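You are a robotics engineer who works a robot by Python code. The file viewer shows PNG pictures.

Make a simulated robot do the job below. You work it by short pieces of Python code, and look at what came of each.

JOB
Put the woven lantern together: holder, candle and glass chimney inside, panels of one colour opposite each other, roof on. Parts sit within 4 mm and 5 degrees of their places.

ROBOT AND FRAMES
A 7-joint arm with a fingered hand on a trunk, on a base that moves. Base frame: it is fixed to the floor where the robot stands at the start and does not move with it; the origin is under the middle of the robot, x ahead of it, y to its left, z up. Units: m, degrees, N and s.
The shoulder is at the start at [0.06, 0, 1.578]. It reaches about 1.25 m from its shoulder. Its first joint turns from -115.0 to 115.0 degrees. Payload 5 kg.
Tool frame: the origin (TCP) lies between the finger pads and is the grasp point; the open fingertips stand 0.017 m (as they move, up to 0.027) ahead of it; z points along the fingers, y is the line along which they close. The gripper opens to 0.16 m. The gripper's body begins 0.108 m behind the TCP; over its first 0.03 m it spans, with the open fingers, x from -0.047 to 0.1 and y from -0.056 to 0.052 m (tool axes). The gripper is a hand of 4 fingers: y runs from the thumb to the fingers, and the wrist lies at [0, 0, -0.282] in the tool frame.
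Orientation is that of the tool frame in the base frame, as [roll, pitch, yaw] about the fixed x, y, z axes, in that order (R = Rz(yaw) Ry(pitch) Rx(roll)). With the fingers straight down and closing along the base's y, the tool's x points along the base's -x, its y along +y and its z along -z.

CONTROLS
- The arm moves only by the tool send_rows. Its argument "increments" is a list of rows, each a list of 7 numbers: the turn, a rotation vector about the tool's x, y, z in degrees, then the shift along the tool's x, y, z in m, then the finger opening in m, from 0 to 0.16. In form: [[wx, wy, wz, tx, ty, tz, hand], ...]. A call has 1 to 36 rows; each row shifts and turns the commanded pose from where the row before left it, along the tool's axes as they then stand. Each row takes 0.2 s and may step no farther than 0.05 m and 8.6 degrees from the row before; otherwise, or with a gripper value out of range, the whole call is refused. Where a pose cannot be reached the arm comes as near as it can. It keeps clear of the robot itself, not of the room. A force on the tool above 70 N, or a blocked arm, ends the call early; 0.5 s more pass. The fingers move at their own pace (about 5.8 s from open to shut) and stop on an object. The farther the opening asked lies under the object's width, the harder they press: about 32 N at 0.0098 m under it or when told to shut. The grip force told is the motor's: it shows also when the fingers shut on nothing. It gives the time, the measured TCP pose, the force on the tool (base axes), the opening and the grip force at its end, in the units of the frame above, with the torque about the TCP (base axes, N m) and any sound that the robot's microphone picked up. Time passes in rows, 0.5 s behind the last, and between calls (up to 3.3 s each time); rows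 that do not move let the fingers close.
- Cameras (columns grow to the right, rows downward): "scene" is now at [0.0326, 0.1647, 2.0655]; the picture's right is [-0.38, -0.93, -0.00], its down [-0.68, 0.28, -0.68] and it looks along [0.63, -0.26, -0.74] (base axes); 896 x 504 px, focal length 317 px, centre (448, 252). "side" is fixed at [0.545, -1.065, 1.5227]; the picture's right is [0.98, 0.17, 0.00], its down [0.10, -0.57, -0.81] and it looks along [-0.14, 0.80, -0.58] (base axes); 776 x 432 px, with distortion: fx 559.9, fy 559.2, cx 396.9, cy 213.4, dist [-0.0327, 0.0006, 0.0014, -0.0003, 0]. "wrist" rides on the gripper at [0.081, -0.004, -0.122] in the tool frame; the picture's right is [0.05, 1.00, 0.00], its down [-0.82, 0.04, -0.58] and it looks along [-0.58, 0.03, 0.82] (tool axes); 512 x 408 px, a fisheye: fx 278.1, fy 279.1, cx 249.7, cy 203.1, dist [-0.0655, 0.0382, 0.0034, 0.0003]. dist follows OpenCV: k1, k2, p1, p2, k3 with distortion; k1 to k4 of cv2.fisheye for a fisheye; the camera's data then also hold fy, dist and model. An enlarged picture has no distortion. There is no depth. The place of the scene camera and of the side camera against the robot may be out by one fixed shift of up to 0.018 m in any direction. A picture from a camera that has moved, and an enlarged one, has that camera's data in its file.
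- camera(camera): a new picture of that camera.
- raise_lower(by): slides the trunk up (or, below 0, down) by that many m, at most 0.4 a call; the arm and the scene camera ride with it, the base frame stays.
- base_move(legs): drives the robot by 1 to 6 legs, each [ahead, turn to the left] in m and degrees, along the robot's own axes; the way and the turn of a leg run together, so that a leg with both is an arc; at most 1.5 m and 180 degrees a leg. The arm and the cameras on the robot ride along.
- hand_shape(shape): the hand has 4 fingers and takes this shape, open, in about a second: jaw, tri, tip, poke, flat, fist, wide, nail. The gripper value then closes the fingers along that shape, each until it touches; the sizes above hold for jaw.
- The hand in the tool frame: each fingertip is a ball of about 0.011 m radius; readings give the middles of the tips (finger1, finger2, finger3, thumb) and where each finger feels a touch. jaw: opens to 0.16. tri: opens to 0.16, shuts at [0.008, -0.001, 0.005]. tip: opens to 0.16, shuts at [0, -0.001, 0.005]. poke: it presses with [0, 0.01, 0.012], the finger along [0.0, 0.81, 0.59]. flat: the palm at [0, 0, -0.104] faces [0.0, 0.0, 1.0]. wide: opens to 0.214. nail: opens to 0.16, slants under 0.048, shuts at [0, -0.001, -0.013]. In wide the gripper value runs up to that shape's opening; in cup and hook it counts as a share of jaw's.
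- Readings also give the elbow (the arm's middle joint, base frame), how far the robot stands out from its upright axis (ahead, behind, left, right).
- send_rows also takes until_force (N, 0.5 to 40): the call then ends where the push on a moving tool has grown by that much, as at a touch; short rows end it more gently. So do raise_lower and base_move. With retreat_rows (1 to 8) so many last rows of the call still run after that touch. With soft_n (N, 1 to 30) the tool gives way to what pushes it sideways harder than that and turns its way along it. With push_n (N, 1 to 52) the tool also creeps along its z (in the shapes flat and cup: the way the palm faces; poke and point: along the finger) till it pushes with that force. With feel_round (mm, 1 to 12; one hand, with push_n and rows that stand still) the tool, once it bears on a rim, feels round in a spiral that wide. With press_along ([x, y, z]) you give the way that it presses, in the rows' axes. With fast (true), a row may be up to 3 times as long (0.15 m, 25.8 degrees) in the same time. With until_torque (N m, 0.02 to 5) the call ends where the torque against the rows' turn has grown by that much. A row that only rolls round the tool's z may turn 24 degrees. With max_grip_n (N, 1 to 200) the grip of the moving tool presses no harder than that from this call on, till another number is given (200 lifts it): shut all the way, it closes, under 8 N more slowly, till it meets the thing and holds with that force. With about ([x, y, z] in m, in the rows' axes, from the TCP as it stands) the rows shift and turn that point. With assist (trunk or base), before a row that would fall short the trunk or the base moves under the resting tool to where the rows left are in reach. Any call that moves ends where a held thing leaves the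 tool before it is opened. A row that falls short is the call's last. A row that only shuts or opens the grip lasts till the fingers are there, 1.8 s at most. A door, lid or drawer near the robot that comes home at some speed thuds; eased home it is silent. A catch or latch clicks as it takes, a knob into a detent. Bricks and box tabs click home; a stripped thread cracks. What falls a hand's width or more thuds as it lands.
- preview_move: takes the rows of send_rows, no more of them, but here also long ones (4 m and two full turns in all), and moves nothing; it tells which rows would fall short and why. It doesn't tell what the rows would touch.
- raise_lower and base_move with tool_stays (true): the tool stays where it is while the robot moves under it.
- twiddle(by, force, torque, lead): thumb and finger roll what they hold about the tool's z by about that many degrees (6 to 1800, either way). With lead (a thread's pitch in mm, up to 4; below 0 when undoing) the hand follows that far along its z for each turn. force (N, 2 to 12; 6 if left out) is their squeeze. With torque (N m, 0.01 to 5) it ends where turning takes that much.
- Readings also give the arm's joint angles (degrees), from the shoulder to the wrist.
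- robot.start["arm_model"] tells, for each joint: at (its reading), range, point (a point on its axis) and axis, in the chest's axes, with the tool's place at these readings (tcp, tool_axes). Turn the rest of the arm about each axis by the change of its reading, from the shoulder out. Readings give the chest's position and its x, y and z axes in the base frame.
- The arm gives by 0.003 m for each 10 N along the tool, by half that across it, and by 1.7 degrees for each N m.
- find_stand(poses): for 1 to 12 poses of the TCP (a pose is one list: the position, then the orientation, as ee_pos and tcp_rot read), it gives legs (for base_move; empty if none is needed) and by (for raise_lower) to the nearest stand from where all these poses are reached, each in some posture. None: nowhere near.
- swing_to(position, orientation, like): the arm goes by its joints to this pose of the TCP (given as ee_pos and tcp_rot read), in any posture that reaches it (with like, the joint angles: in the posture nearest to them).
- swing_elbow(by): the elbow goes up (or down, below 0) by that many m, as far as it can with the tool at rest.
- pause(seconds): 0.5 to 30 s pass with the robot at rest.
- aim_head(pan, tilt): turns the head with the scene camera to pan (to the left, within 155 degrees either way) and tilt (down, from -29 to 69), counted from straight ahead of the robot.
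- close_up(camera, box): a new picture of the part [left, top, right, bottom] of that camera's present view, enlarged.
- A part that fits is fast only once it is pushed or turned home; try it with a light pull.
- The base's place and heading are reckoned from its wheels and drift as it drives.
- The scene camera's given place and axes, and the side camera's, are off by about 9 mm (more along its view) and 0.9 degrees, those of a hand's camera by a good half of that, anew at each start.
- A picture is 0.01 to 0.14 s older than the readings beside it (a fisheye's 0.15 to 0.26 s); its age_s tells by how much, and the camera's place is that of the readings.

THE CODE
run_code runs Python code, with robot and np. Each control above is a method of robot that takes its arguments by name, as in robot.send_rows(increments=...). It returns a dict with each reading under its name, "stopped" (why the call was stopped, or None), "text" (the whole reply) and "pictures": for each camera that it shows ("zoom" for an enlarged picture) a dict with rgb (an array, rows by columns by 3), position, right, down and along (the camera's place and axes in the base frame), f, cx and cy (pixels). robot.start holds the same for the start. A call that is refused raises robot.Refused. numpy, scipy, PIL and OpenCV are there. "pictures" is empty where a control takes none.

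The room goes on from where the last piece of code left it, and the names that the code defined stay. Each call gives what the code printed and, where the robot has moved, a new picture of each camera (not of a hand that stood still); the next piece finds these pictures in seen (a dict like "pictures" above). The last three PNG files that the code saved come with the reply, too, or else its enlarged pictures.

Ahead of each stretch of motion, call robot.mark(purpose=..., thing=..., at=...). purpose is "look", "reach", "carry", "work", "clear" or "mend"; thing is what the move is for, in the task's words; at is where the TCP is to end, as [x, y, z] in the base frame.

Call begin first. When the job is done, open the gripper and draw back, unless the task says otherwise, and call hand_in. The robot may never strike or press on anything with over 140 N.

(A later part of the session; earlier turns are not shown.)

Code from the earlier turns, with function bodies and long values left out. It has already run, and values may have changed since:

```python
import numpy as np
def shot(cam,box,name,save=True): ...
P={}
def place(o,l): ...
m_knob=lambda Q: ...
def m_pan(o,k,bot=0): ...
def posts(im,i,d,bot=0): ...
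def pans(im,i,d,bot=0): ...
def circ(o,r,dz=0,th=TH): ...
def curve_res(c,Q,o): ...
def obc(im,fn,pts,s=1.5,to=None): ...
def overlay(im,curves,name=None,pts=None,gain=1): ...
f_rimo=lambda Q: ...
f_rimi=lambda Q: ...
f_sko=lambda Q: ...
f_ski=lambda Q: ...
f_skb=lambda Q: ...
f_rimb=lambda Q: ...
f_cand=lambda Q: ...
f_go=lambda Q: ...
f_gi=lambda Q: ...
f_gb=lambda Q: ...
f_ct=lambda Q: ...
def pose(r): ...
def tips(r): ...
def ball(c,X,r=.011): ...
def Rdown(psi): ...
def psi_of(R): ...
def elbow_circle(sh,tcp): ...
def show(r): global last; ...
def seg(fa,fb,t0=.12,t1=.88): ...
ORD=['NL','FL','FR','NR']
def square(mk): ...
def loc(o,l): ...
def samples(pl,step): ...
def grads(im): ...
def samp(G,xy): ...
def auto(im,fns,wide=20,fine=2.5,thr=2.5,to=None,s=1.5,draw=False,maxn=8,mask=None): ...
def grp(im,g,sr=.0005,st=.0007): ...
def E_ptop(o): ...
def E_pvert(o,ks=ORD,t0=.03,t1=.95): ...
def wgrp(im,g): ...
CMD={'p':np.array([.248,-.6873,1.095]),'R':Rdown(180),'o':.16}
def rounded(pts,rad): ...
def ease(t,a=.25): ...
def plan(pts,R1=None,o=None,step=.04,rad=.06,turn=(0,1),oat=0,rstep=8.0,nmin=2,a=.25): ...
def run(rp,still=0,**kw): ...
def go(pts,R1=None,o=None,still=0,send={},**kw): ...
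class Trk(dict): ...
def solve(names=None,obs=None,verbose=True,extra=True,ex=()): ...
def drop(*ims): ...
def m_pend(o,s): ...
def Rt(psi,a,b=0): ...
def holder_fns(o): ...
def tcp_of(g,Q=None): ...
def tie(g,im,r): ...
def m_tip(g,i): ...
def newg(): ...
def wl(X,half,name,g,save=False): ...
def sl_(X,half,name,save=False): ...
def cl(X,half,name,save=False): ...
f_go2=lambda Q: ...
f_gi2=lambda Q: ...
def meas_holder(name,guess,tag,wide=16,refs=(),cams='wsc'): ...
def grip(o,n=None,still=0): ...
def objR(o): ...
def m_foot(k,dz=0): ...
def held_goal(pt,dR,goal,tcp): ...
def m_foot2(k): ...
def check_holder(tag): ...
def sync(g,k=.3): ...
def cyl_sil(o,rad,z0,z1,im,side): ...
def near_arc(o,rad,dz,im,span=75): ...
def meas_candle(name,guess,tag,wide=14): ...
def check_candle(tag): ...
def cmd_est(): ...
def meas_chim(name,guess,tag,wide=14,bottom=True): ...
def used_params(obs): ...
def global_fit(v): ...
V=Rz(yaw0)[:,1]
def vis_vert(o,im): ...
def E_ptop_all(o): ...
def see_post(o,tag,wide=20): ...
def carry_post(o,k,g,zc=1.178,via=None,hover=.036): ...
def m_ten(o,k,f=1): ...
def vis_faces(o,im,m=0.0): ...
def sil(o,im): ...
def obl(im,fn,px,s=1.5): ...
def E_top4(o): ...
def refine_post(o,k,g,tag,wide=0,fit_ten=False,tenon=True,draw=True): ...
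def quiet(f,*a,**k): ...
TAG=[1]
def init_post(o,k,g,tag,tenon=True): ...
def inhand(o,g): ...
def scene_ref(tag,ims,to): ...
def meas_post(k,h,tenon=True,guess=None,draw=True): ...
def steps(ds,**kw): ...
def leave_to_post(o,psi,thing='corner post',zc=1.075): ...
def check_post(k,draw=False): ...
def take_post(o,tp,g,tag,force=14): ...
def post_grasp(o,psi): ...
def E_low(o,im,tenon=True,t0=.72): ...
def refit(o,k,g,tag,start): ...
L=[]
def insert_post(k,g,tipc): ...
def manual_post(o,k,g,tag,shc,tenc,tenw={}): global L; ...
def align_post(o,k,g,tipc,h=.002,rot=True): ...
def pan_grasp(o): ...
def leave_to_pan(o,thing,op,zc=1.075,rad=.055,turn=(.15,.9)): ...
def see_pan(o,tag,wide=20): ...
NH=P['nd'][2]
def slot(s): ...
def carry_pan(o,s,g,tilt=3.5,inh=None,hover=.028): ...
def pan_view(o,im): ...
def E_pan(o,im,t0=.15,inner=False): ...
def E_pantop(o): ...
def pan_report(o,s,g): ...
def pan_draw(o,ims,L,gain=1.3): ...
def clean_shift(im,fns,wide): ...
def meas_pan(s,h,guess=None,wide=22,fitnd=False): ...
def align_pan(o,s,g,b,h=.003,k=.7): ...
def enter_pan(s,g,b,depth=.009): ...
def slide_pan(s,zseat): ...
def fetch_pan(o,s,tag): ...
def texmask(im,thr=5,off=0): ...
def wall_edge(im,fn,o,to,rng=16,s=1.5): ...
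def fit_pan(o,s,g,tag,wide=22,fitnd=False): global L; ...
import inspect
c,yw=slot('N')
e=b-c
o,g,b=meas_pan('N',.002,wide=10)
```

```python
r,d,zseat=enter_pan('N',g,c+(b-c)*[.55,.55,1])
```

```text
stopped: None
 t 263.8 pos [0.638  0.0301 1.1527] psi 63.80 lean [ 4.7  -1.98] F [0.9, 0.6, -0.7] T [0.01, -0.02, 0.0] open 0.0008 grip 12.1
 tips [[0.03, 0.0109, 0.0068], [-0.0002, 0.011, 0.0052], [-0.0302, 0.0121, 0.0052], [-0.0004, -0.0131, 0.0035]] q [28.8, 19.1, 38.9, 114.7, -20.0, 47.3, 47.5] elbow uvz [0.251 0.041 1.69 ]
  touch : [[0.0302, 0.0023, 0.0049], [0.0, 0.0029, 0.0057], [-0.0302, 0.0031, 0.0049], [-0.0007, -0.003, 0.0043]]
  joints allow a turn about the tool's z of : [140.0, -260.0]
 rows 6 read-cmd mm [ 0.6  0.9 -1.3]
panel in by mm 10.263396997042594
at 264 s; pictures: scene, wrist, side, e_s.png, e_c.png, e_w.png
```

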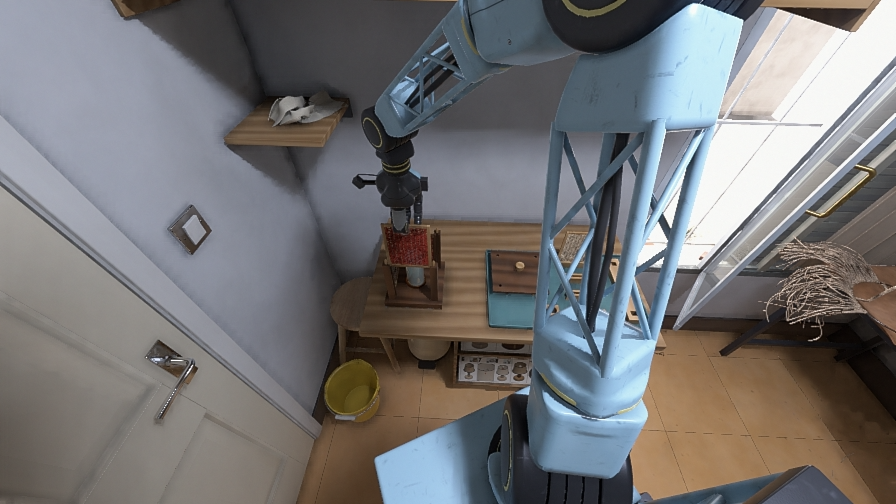

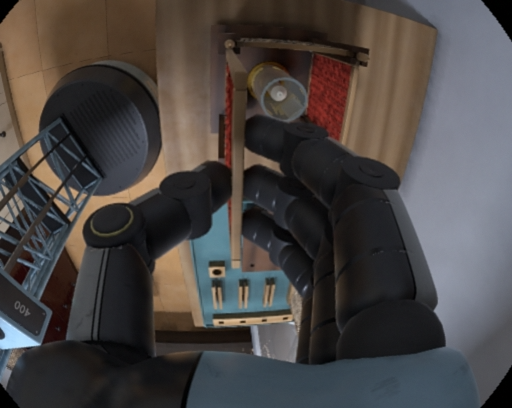

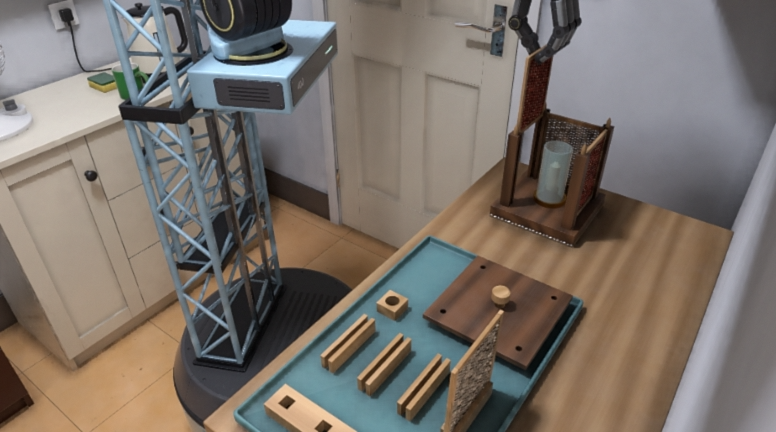

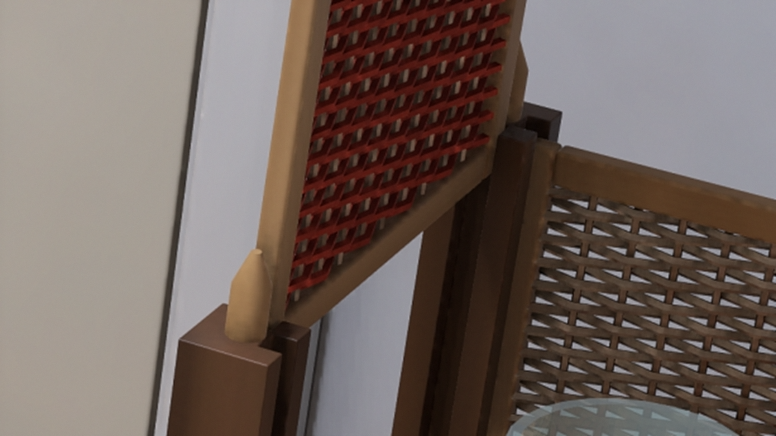

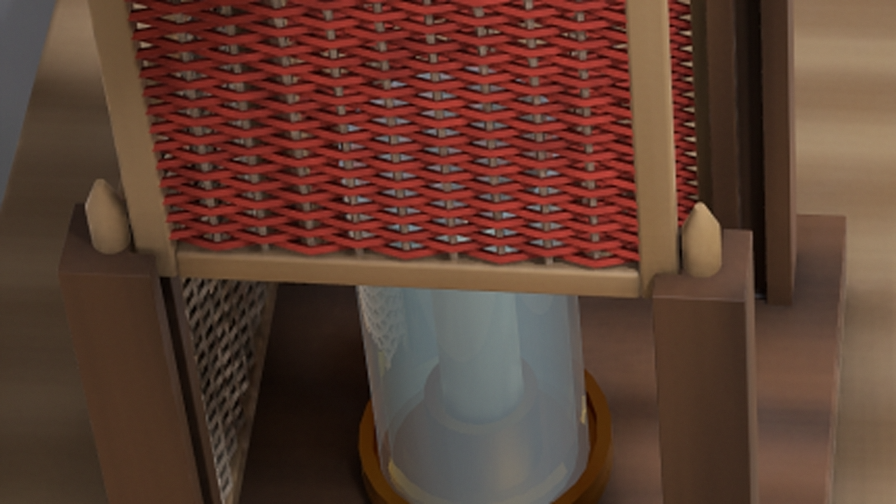

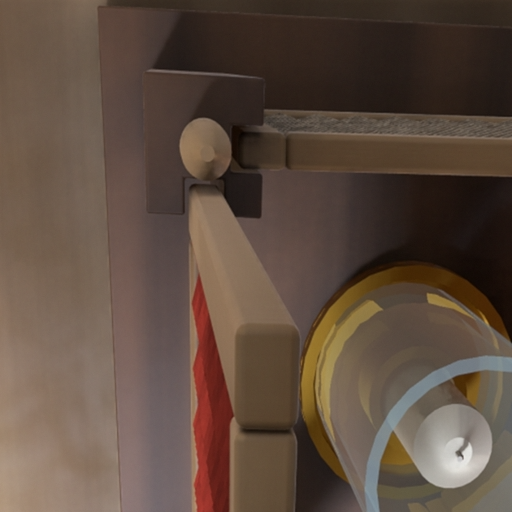

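```python
r=slide_pan('N',zseat)
```

```text
stopped: stopped in row 33: the force on the tool changed by as much as was asked; the commanded pose now lies on the row's line, as far along as the tool got
 t 271.1 pos [0.6367 0.0311 0.9929] psi 63.80 lean [ 4.79 -2.02] F [-0.4, -0.6, 0.9] T [0.02, 0.0, 0.04] open 0.0008 grip 12.0
 tips [[0.03, 0.0109, 0.0068], [-0.0002, 0.011, 0.0052], [-0.0302, 0.0121, 0.0052], [-0.0004, -0.0131, 0.0035]] q [19.2, 31.8, 28.5, 120.1, -34.5, 31.1, 60.9] elbow uvz [0.346 0.08  1.633]
  touch : [[0.0302, 0.0034, 0.0054], [-0.0004, 0.0034, 0.006], [-0.0296, 0.0034, 0.0062], [0.0004, -0.0026, 0.0046]]
  joints allow a turn about the tool's z of : [200.0, -260.0]
  stopped in row 33 : the force on the tool changed by as much as was asked; the commanded pose now lies on the row's line, as far along as the tool got
 rows 33 read-cmd mm [0. 0. 0.]
above seat mm -0.48738847982632283
at 271 s; pictures: scene, wrist, side, e_s.png, e_c.png
```

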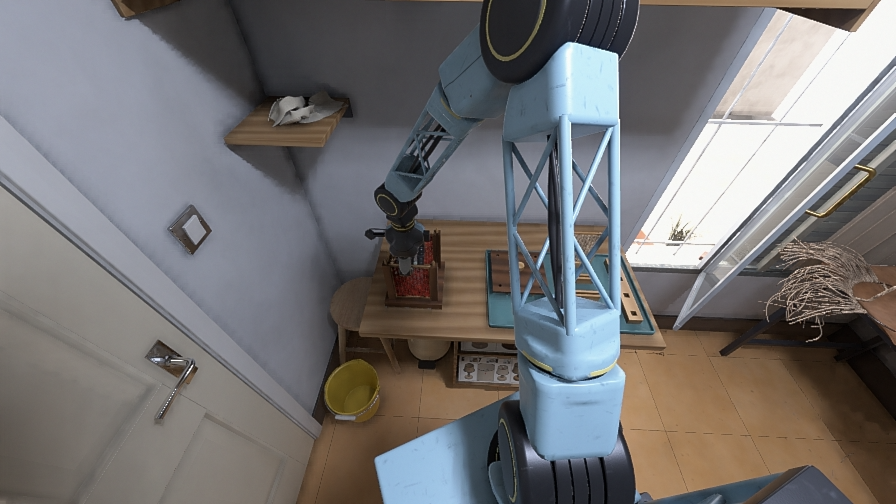

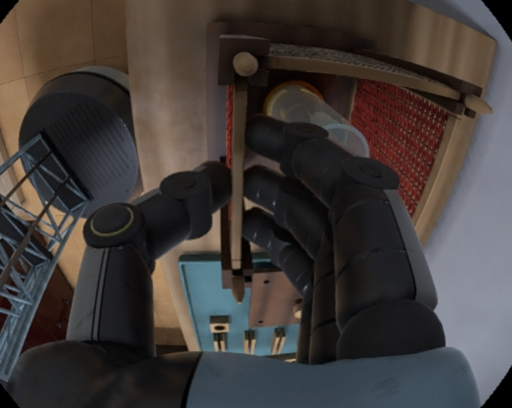

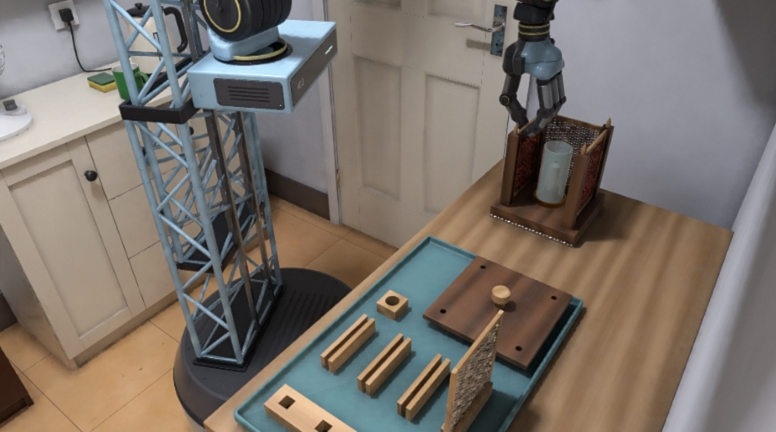

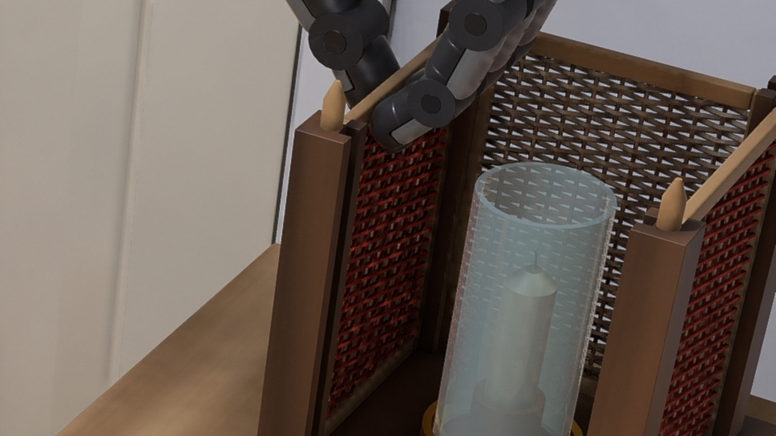

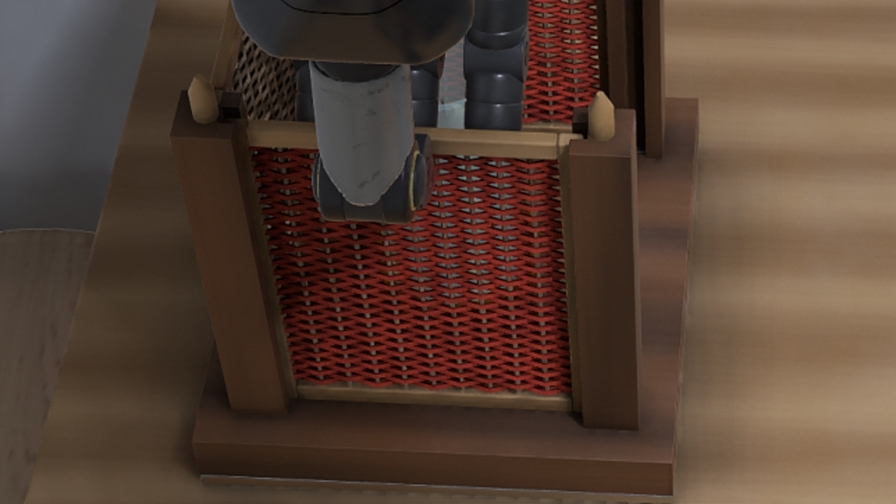

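```python
g=fetch_pan('pan4','R','5'); print(g)
```

```text
stopped: None
 t 272.4 pos [0.6368 0.0312 0.9928] psi 63.80 lean [ 4.79 -2.02] F [-0.6, -1.1, 0.2] T [0.02, 0.02, 0.01] open 0.0204 grip 0.0
 tips [[0.0305, 0.0207, 0.0072], [0.0002, 0.0208, 0.006], [-0.0301, 0.0222, 0.0065], [0.0002, -0.0246, 0.005]] q [19.2, 31.8, 28.5, 120.1, -34.5, 31.1, 60.9] elbow uvz [0.346 0.08  1.633]
  mean force : [0.01, -0.17, 0.46]
  joints allow a turn about the tool's z of : [200.0, -260.0]
stopped: None
 t 277.7 pos [ 0.5623 -0.5652  1.008 ] psi 64.10 lean [ 3.1  -1.39] F [0.5, -0.4, 0.4] T [0.01, 0.03, 0.0] open 0.0265 grip 0.1
 tips [[0.0292, 0.024, 0.007], [-0.0003, 0.024, 0.0066], [-0.0297, 0.0256, 0.0069], [-0.0002, -0.0269, 0.0051]] q [67.9, 46.1, 28.8, 89.5, -25.9, 47.9, -4.2] elbow uvz [ 0.351 -0.221  1.552]
  mean force : [-0.5, -0.1, -0.29]
  joints allow a turn about the tool's z of : [230.0, -190.0]
 rows 26 read-cmd mm [-3.4  0.  -2.5]
NL top off (u,v,z) mm [-0.663   0.3614  1.5363] yaw 1.41 lean [0.35 0.04] pts 240
FL top off (u,v,z) mm [0.596  0.8993 0.2248] yaw 0.21 lean [0.14 0.19] pts 297
FR top off (u,v,z) mm [0.4659 0.3812 0.29  ] yaw -0.24 lean [-0.    0.19] pts 345
NR top off (u,v,z) mm [0.1711 0.3131 0.7115] yaw -0.34 lean [ 0.2  -0.14] pts 180
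{'n_w5a': 0.47}
g62 [ 0.0002 -0.0025 -0.0007  0.0006  0.0009 -0.0008] +- [0.0016 0.0017 0.0015 0.0004 0.0004 0.0006]
tcp-cmd [-3.2202  1.6751 -2.617 ] pinch err [-0.3159  1.2711 37.5342]
stopped: None
 t 279.2 pos [ 0.5663 -0.5642  0.9694] psi 64.00 lean [ 3.1 -1.4] F [-0.2, 0.5, -0.4] T [-0.02, 0.03, -0.04] open 0.0265 grip 0.0
 tips [[0.0292, 0.024, 0.007], [-0.0003, 0.024, 0.0066], [-0.0297, 0.0256, 0.0069], [-0.0002, -0.0269, 0.0051]] q [66.6, 48.8, 27.0, 89.5, -26.8, 45.0, -3.5] elbow uvz [ 0.372 -0.222  1.529]
  mean force : [-0.11, -0.46, -0.45]
  joints allow a turn about the tool's z of : [230.0, -190.0]
 rows 7 read-cmd mm [ 0.6  1.  -1.1]
{'n_w5b': 0.53}
g63 [ 0.0004 -0.0032  0.0002  0.0004  0.0003 -0.0004] +- [0.0015 0.0017 0.0015 0.0003 0.0004 0.0005]
tcp-cmd [-0.1976  1.2169 -1.3109] pinch err [-1.0217  0.785  -1.2682]
stopped: None
 t 281.2 pos [ 0.5662 -0.5644  0.9694] psi 64.00 lean [ 3.1 -1.4] F [-0.4, 1.1, 0.4] T [0.03, -0.02, 0.01] open 0.0002 grip 11.4
 tips [[0.0303, 0.0099, 0.0067], [0.0001, 0.0114, 0.0065], [-0.0299, 0.0116, 0.0067], [0.0003, -0.0129, 0.0055]] q [66.6, 48.8, 27.1, 89.5, -26.8, 45.0, -3.5] elbow uvz [ 0.372 -0.222  1.529]
  mean force : [0.04, 0.0, 0.34]
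  touch : [[0.0292, 0.0024, 0.006], [0.0001, 0.0017, 0.0056], [-0.0304, 0.0032, 0.0059], [0.0004, -0.0037, 0.0061]]
  joints allow a turn about the tool's z of : [230.0, -190.0]
g63
at 281 s; pictures: scene, wrist, side, n_w5a_o.png, n_w5b_o.png
```

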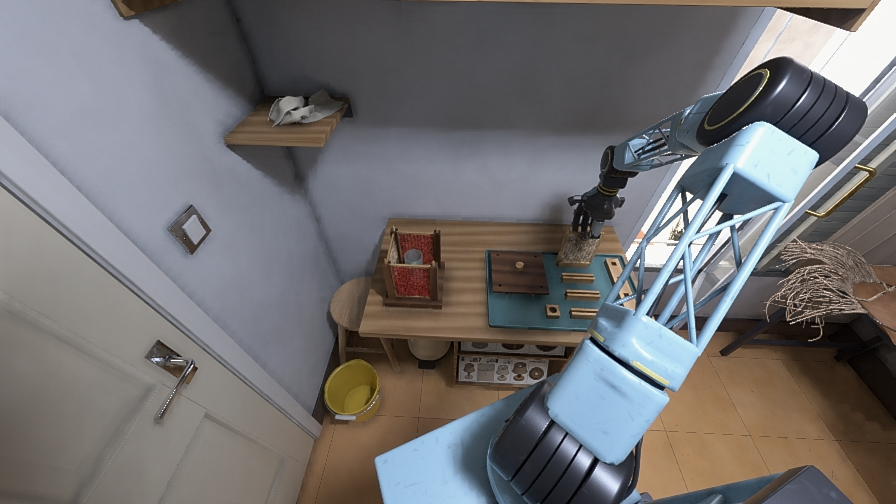

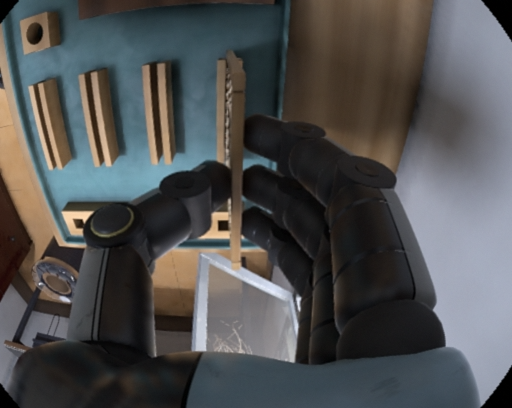

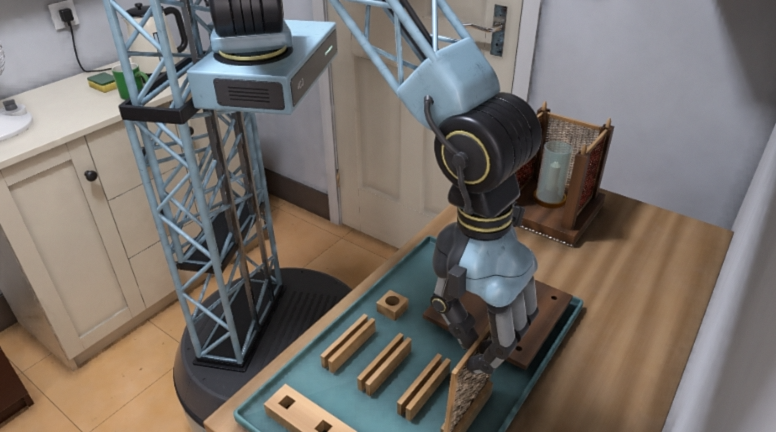

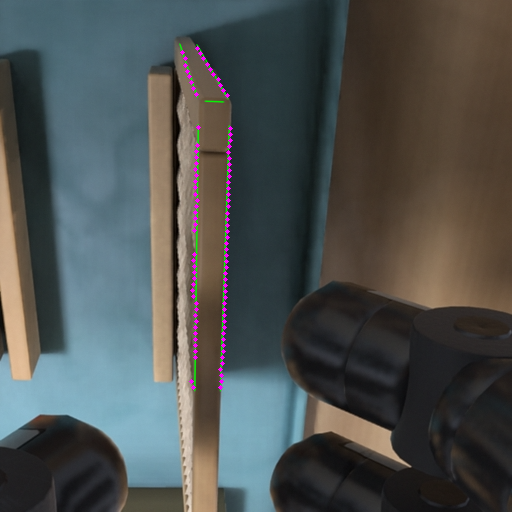

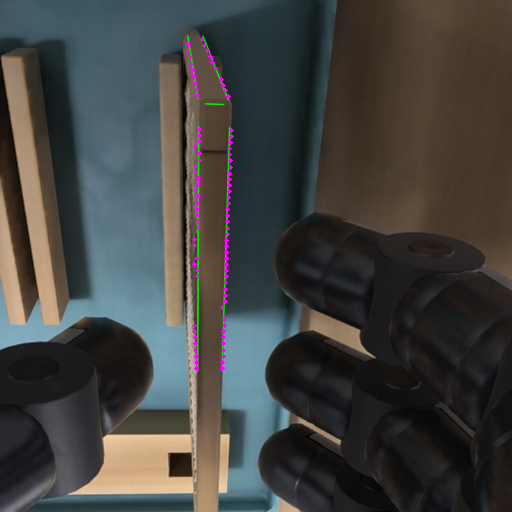

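```python
inh=CMD['R'].T@(place(P['pan4'],[0,0,-NH])-tcp_of(g)[0]); print(inh); inh[1]=-.0135
r=carry_pan('pan4','R',g,tilt=4.7,inh=inh)
if r is not None:
    o,g,b=meas_pan('R',.028)
    P[g][:]=0; b=fit_pan(o,'R',g,str(TAG[0]),wide=10)
```

```text
[-0.0011 -0.0122  0.1622]
32
stopped: None
 t 288.3 pos [ 0.6697 -0.0646  1.1889] psi 154.00 lean [2.06 4.44] F [0.1, -0.2, -1.0] T [-0.03, 0.0, 0.0] open 0.0002 grip 12.4
 tips [[0.0303, 0.0099, 0.0067], [0.0001, 0.0114, 0.0065], [-0.0297, 0.0103, 0.0065], [0.0003, -0.0129, 0.0055]] q [54.7, 30.4, 61.6, 105.3, -25.9, 59.3, -47.9] elbow uvz [ 0.307 -0.073  1.65 ]
  mean force : [0.01, -0.02, -0.02]
  touch : [[0.0297, 0.0021, 0.0065], [0.0, 0.0009, 0.0057], [-0.03, 0.0033, 0.0052], [-0.0006, -0.0037, 0.0065]]
  joints allow a turn about the tool's z of : [250.0, -150.0]
 rows 35 read-cmd mm [ 0.5 -1.6 -0.5]
post shifts px {'NR': [array([-1.,  1.]), array([-4., -4.])], 'FR': [array([-2.,  1.]), array([1., 1.])]}
{'n_c49': 0.18, 'n_s49': 0.33, 'n_w49': 0.18, 'nn_c49': 0.31, 'nn_s49': 0.25}
nR49 [ 0.6693 -0.0657  1.1933  1.1225 -0.018  -0.0031] +- [0.0002 0.0002 0.0002 0.0014 0.0023 0.0014]
PANEL bottom ends (across,along,z): [-1.75 60.7  27.37] [ -1.78 -67.05  29.67] centre [-1.76 -3.18 28.52] yaw -0.01 lean [-1.03 -0.18]
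tcp-cmd [ 0.36 -2.93 -0.17] in hand top [ 0.3  0.4 -4.1] bottom [ -2.8 -13.2 161.5]
{'n_c49': 0.18, 'n_s49': 0.38, 'n_w49': 0.17, 'nn_c49': 0.33, 'nn_s49': 0.26}
nR49 [ 0.6695 -0.0658  1.1932  1.1221 -0.0159 -0.0033] +- [0.0002 0.0002 0.0002 0.0014 0.0022 0.0014]
PANEL bottom ends (across,along,z): [-1.71 60.82 27.4 ] [ -1.79 -66.93  29.43] centre [-1.75 -3.06 28.42] yaw -0.03 lean [-0.91 -0.19]
tcp-cmd [ 0.34 -2.94 -0.19] in hand top [ 0.1  0.4 -4. ] bottom [ -2.7 -13.2 161.6]
at 288 s; pictures: scene, wrist, side, n_s49_o.png, nn_c49_o.png, n_w49_o.png
```

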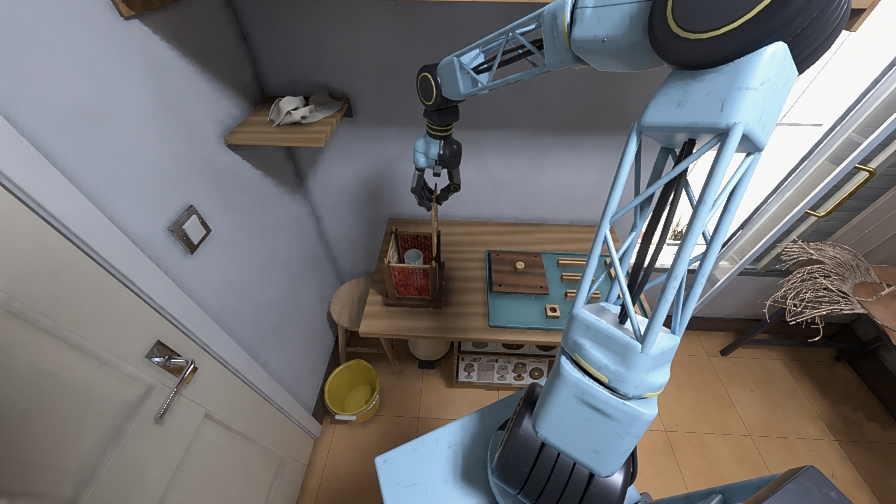

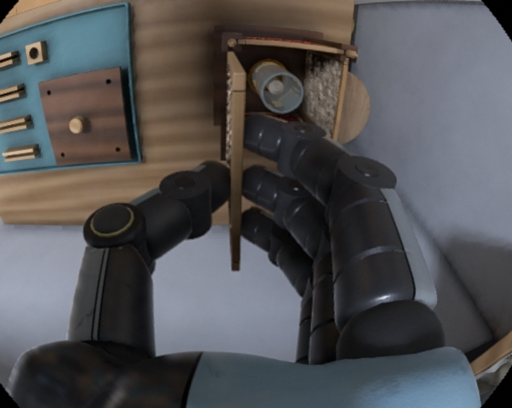

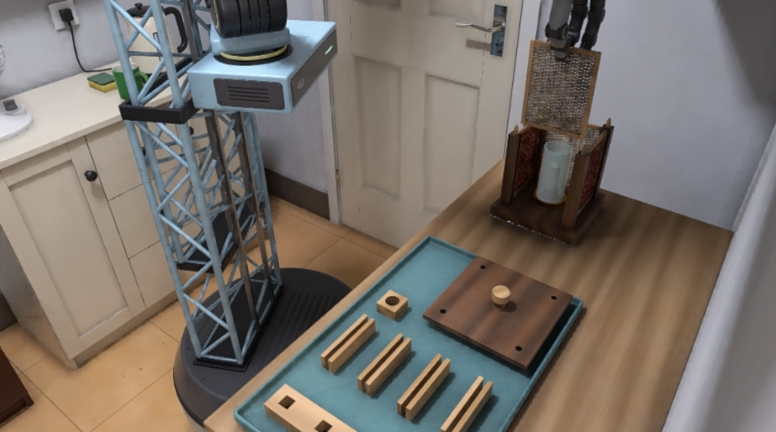

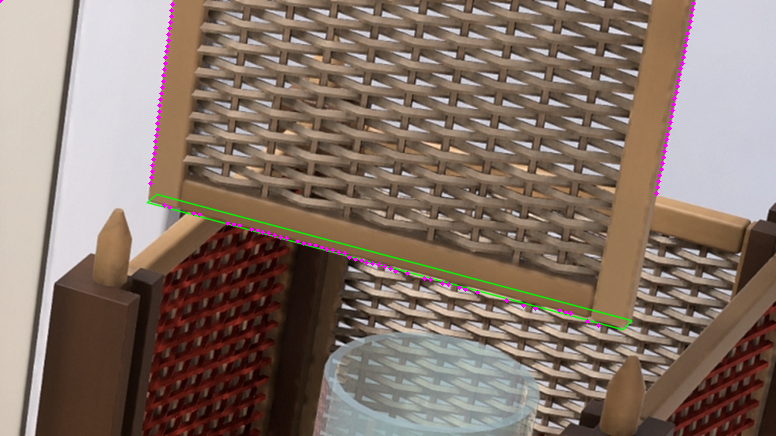

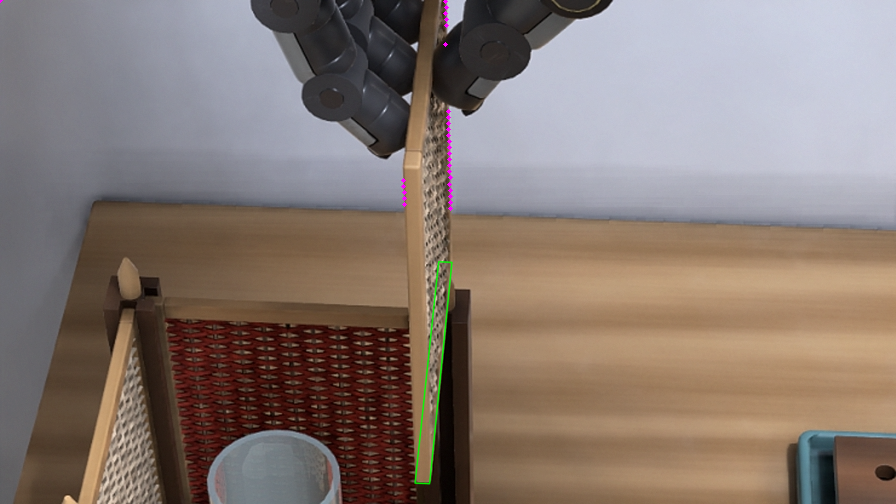

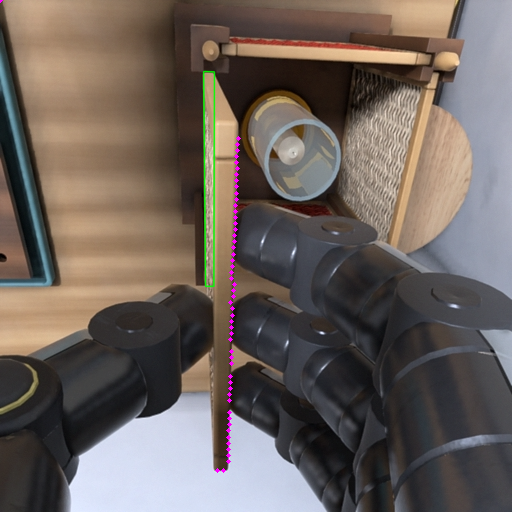

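```python
for k in ORD: check_post(k)
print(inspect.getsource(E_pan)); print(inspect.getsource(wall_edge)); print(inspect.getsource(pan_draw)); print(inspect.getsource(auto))
sl_(P['base'][:3]+[0,0,.06],.085,'e_s',True)
pan_draw(o,['nn_s'+str(TAG[0]),'n_c'+str(TAG[0])],L)
```

```text
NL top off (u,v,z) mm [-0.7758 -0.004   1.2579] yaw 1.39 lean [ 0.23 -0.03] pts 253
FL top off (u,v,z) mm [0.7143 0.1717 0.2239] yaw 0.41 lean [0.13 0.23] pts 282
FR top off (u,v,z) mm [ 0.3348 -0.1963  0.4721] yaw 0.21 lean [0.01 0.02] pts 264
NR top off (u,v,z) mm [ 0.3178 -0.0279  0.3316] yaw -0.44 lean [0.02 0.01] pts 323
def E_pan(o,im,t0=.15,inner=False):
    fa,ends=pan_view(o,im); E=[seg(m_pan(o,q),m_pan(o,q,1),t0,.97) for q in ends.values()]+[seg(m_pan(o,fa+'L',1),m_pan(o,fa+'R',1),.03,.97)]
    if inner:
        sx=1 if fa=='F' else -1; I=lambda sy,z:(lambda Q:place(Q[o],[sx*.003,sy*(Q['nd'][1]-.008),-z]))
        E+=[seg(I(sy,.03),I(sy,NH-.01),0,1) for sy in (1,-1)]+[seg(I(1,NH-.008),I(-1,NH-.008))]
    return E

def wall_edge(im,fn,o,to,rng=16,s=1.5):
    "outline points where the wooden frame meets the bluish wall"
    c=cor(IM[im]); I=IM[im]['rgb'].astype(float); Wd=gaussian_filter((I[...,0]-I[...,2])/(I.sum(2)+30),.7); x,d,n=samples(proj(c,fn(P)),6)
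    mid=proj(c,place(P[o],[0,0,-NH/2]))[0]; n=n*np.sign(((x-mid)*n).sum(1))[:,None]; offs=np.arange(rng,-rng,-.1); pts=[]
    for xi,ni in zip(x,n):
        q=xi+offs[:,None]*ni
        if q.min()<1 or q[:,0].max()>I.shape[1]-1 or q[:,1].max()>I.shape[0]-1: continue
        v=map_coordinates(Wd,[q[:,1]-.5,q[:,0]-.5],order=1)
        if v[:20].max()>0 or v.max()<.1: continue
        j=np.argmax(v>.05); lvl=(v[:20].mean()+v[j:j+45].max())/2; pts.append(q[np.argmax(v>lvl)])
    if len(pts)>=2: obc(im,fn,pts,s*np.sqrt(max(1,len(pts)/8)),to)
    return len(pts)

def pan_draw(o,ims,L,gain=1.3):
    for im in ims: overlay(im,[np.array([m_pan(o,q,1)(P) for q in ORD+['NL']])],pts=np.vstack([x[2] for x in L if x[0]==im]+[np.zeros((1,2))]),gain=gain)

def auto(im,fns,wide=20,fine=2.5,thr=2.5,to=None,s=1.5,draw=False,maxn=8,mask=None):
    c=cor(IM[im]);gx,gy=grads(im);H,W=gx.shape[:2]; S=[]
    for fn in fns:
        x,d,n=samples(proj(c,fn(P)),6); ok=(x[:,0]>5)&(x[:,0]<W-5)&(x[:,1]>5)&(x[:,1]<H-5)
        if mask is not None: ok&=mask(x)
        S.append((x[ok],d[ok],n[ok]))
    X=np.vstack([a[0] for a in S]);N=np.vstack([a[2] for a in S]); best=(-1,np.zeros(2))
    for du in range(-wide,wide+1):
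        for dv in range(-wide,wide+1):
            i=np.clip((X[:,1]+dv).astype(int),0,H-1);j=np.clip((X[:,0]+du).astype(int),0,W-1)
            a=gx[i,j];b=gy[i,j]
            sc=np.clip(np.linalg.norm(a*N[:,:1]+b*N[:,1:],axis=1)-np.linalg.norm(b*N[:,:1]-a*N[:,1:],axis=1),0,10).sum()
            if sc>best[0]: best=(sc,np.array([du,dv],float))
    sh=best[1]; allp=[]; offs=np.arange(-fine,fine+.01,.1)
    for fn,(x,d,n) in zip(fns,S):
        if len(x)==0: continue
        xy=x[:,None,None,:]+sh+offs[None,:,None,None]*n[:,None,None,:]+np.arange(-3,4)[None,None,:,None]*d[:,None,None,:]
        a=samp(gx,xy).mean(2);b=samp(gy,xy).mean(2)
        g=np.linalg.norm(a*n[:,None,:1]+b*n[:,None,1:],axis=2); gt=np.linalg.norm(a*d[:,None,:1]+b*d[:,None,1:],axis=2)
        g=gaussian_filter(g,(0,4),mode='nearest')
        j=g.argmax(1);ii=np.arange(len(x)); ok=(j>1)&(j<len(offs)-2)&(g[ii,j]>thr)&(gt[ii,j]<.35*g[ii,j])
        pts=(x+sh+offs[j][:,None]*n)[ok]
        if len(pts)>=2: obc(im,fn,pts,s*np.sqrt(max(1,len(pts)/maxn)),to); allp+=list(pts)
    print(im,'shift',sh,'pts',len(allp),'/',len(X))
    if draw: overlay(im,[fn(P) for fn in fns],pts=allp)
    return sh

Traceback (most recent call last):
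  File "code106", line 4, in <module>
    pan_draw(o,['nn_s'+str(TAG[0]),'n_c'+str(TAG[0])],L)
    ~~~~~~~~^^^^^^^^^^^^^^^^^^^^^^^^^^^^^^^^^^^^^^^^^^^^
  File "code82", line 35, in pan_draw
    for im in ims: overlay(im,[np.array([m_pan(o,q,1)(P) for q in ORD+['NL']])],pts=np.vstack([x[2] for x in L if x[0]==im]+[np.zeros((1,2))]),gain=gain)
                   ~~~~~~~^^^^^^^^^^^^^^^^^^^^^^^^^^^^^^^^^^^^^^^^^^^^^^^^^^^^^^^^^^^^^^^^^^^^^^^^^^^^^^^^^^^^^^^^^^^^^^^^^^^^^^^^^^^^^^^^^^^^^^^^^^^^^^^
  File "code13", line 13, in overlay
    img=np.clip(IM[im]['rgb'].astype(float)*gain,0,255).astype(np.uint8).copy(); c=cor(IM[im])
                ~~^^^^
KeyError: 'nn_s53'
at 288 s; pictures: e_s.png
```

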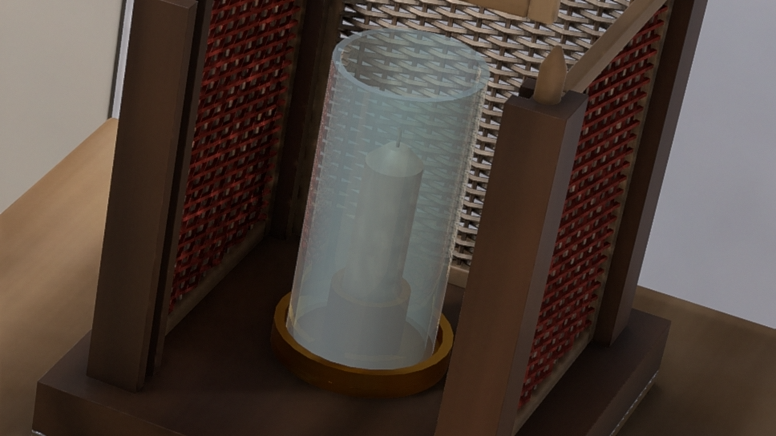

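```python
def corners_chk(o,tag):
    ims=[]
    for q in ('NL','NR'):
        X=m_pan(o,q,1)(P); n='k_s'+q+tag; sl_(X,.022,n); ims.append(n)
    n='k_c'+tag; cl(place(P[o],[0,0,-NH]),.06,n); ims.append(n)
    box=[np.array([m_pan(o,q,1)(P) for q in ORD+['NL']])]+[np.array([m_pan(o,q,1)(P),m_pan(o,q)(P)]) for q in ORD]
    for n in ims: overlay(n,box,gain=1.3)
corners_chk(o,'a')
```

```text
at 288 s; pictures: k_sNLa_o.png, k_sNRa_o.png, k_ca_o.png
```

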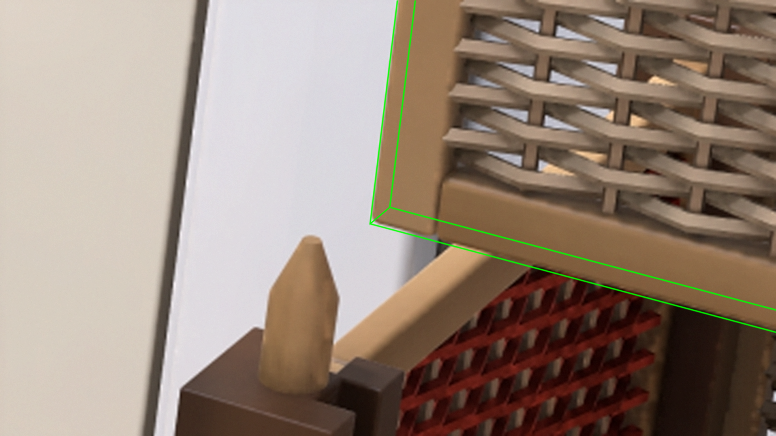

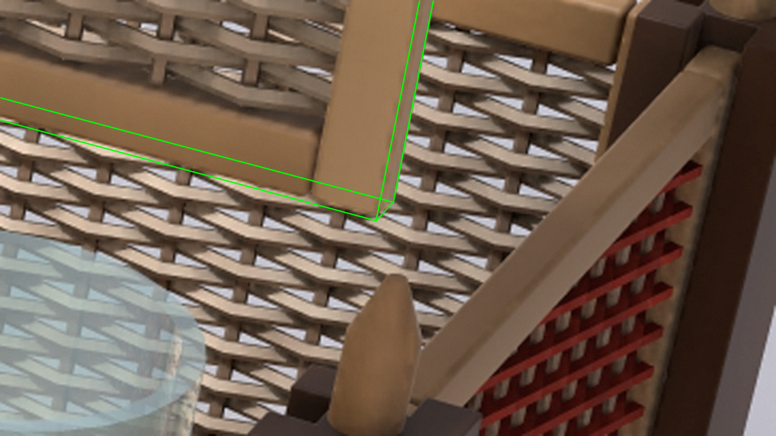

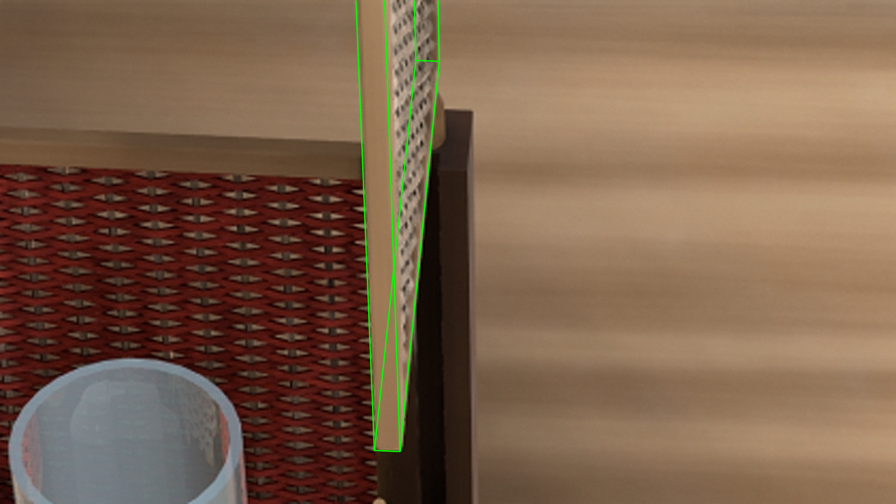

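```python
r=align_pan(o,'R',g,b)
o,g,b=meas_pan('R',.003,wide=10)
corners_chk(o,'b')
shot('wrist',[200,25,280,105],'e_w')
```

```text
stopped: None
 t 290.2 pos [ 0.6714 -0.0621  1.164 ] psi 154.00 lean [1.47 4.84] F [0.6, -0.4, 0.2] T [0.02, 0.0, -0.03] open 0.0002 grip 11.9
 tips [[0.0303, 0.0099, 0.0067], [0.0001, 0.0114, 0.0065], [-0.0297, 0.0103, 0.0065], [0.0003, -0.0129, 0.0055]] q [53.3, 32.7, 60.5, 106.0, -27.9, 58.0, -46.3] elbow uvz [ 0.327 -0.077  1.639]
  mean force : [-0.26, -0.06, -0.73]
  touch : [[0.0299, 0.0021, 0.0061], [0.0008, 0.0019, 0.0052], [-0.0295, 0.003, 0.0046], [-0.0002, -0.0037, 0.0052]]
  joints allow a turn about the tool's z of : [250.0, -150.0]
 rows 9 read-cmd mm [1.4 2.  0.2]
post shifts px {'NR': [array([0., 0.]), array([-4., -1.])], 'FR': [array([1., 0.]), array([-2., -2.])]}
{'n_c54': 0.13, 'n_s54': 0.1, 'n_w54': 0.13, 'nn_c54': 0.19, 'nn_s54': 0.21}
nR54 [ 0.6713 -0.0623  1.1675  1.1237 -0.0066 -0.0007] +- [0.0002 0.0002 0.0002 0.0016 0.0025 0.0016]
PANEL bottom ends (across,along,z): [ 2.06 62.28  2.26] [  2.41 -65.48   3.1 ] centre [ 2.23 -1.6   2.68] yaw 0.16 lean [-0.38 -0.04]
tcp-cmd [1.35 1.64 0.15] in hand top [ 0.1  0.4 -3.5] bottom [ -3.4 -13.7 162. ]
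at 290 s; pictures: scene, wrist, side, k_sNRb_o.png, k_cb_o.png, e_w.png
```

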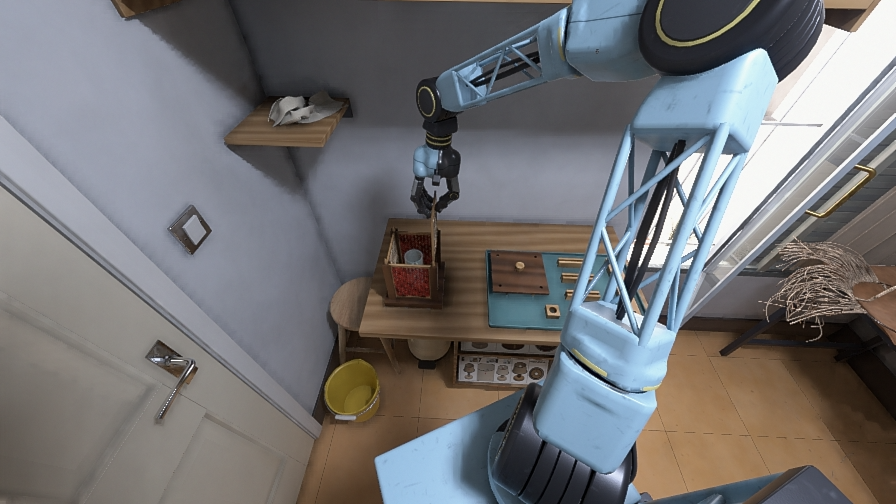

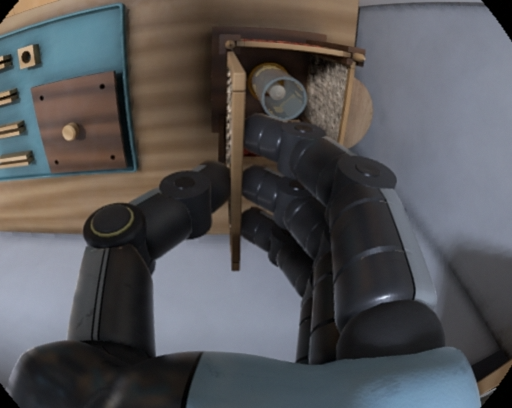

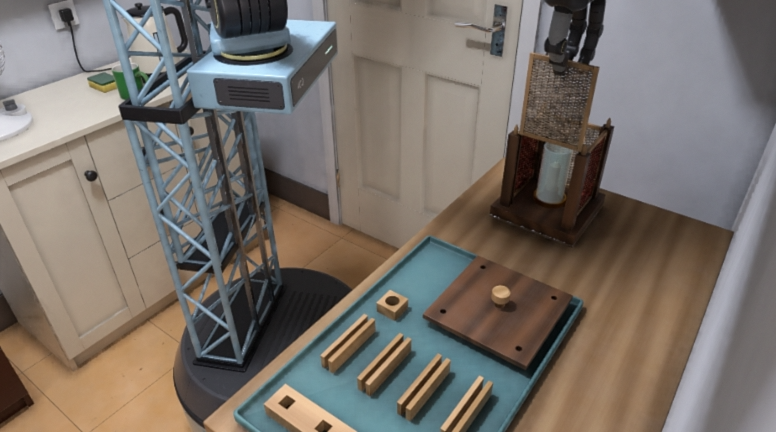

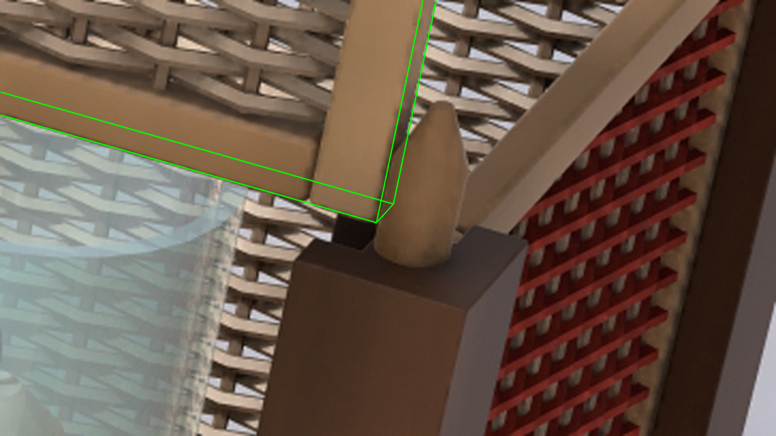

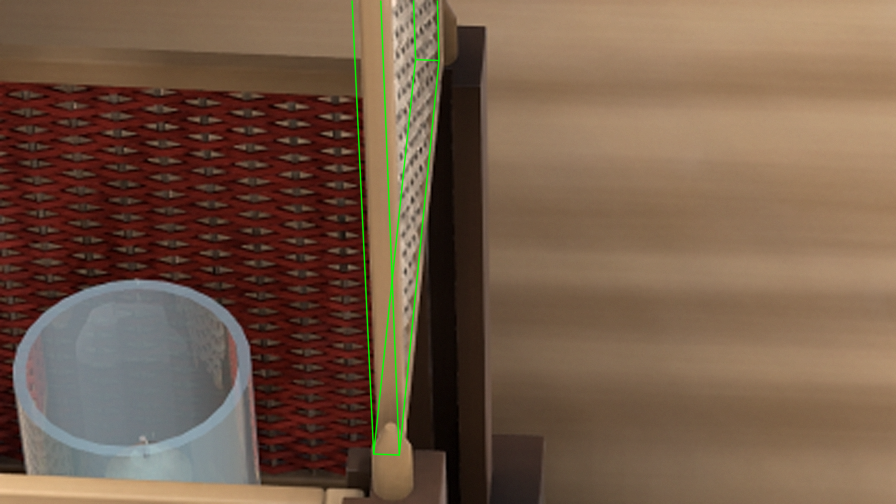

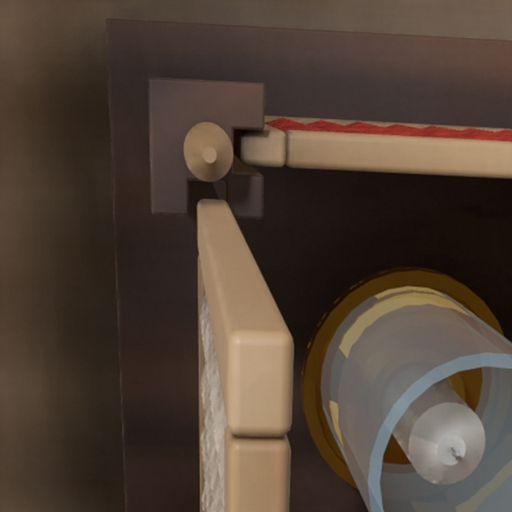

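```python
box=[np.array([m_pan(o,q,1)(P) for q in ORD+['NL']])]+[np.array([m_pan(o,q,1)(P),m_pan(o,q)(P)]) for q in ORD]+[fn(P) for k in ('NR','FR') for fn in E_top4('P'+k)]
for n in ('n_c54','nn_c54','n_w54'): overlay(n,box,pts=np.vstack([x[2] for x in L if x[0]==n]),gain=1.3)
```

```text
at 290 s; pictures: n_c54_o.png, nn_c54_o.png, n_w54_o.png
```

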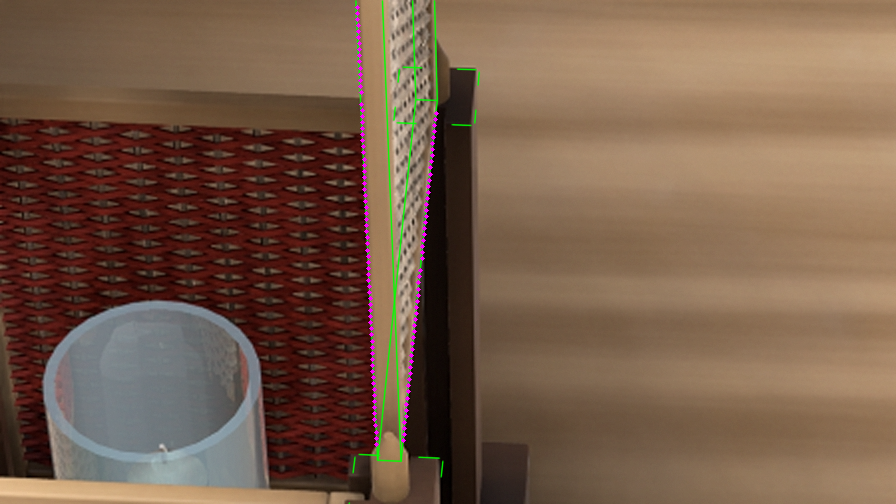

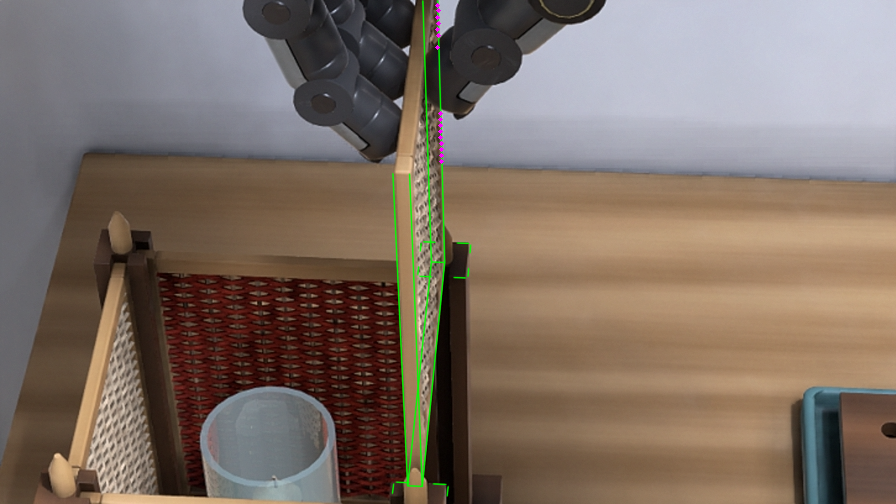

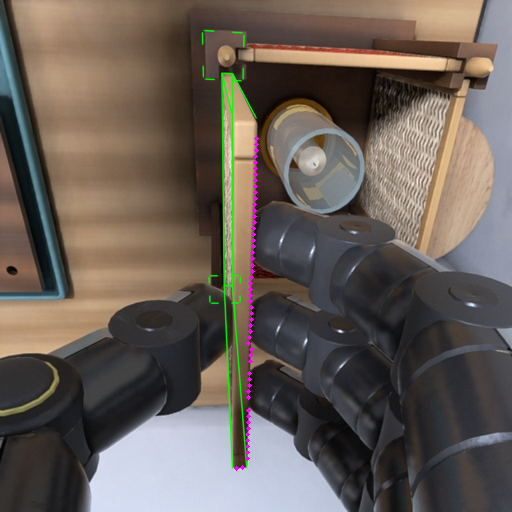

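```python
P[o][:3]-=V*.0007; P[o][3]+=np.radians(.25); b=place(P[o],[0,0,-NH])
r=align_pan(o,'R',g,b,h=.0025,k=1)
def rel_over(o,tag,ks=('NR','FR')):
    box=[np.array([m_pan(o,q,1)(P) for q in ORD+['NL']])]+[fn(P) for k in ks for fn in E_top4('P'+k)]
    for n in ('n_c'+tag,'n_s'+tag): overlay(n,box,pts=np.vstack([x[2] for x in L if x[0]==n]),gain=1.3)
o,g,b=meas_pan('R',.0025,wide=10); rel_over(o,str(TAG[0]))
shot('wrist',[200,25,280,105],'e_w')
```

```text
stopped: None
 t 291.5 pos [ 0.6703 -0.0636  1.1652] psi 154.00 lean [0.85 4.92] F [-0.2, 0.7, -0.7] T [0.01, -0.01, -0.01] open 0.0002 grip 12.1
 tips [[0.0303, 0.0099, 0.0067], [0.0001, 0.0114, 0.0065], [-0.0306, 0.0115, 0.007], [0.0003, -0.0129, 0.0055]] q [53.3, 32.9, 60.5, 105.6, -27.7, 58.6, -46.5] elbow uvz [ 0.331 -0.076  1.637]
  mean force : [-0.04, 0.04, -0.64]
  touch : [[0.0294, 0.0029, 0.0057], [-0.0006, 0.003, 0.005], [-0.0302, 0.0027, 0.0063], [-0.0003, -0.0029, 0.0067]]
  joints allow a turn about the tool's z of : [250.0, -150.0]
 rows 6 read-cmd mm [ 0.1 -0.1  1.4]
post shifts px {'NR': [array([-1.,  0.]), array([-2., -1.])], 'FR': [array([0., 0.]), array([-4.,  0.])]}
{'n_c55': 0.12, 'n_s55': 0.1, 'n_w55': 0.19, 'nn_c55': 0.32, 'nn_s55': 0.2}
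nR55 [ 0.6712 -0.0632  1.1682  1.1307  0.0096  0.005 ] +- [0.0002 0.0002 0.0002 0.0016 0.0026 0.0016]
PANEL bottom ends (across,along,z): [-0.24 64.72  4.01] [  1.   -63.03   2.78] centre [0.38 0.84 3.4 ] yaw 0.56 lean [0.55 0.28]
tcp-cmd [0.03 0.25 1.35] in hand top [-0.8  0.7 -3.1] bottom [ -3.1 -14.2 162.4]
at 292 s; pictures: scene, wrist, side, n_c55_o.png, n_s55_o.png, e_w.png
```

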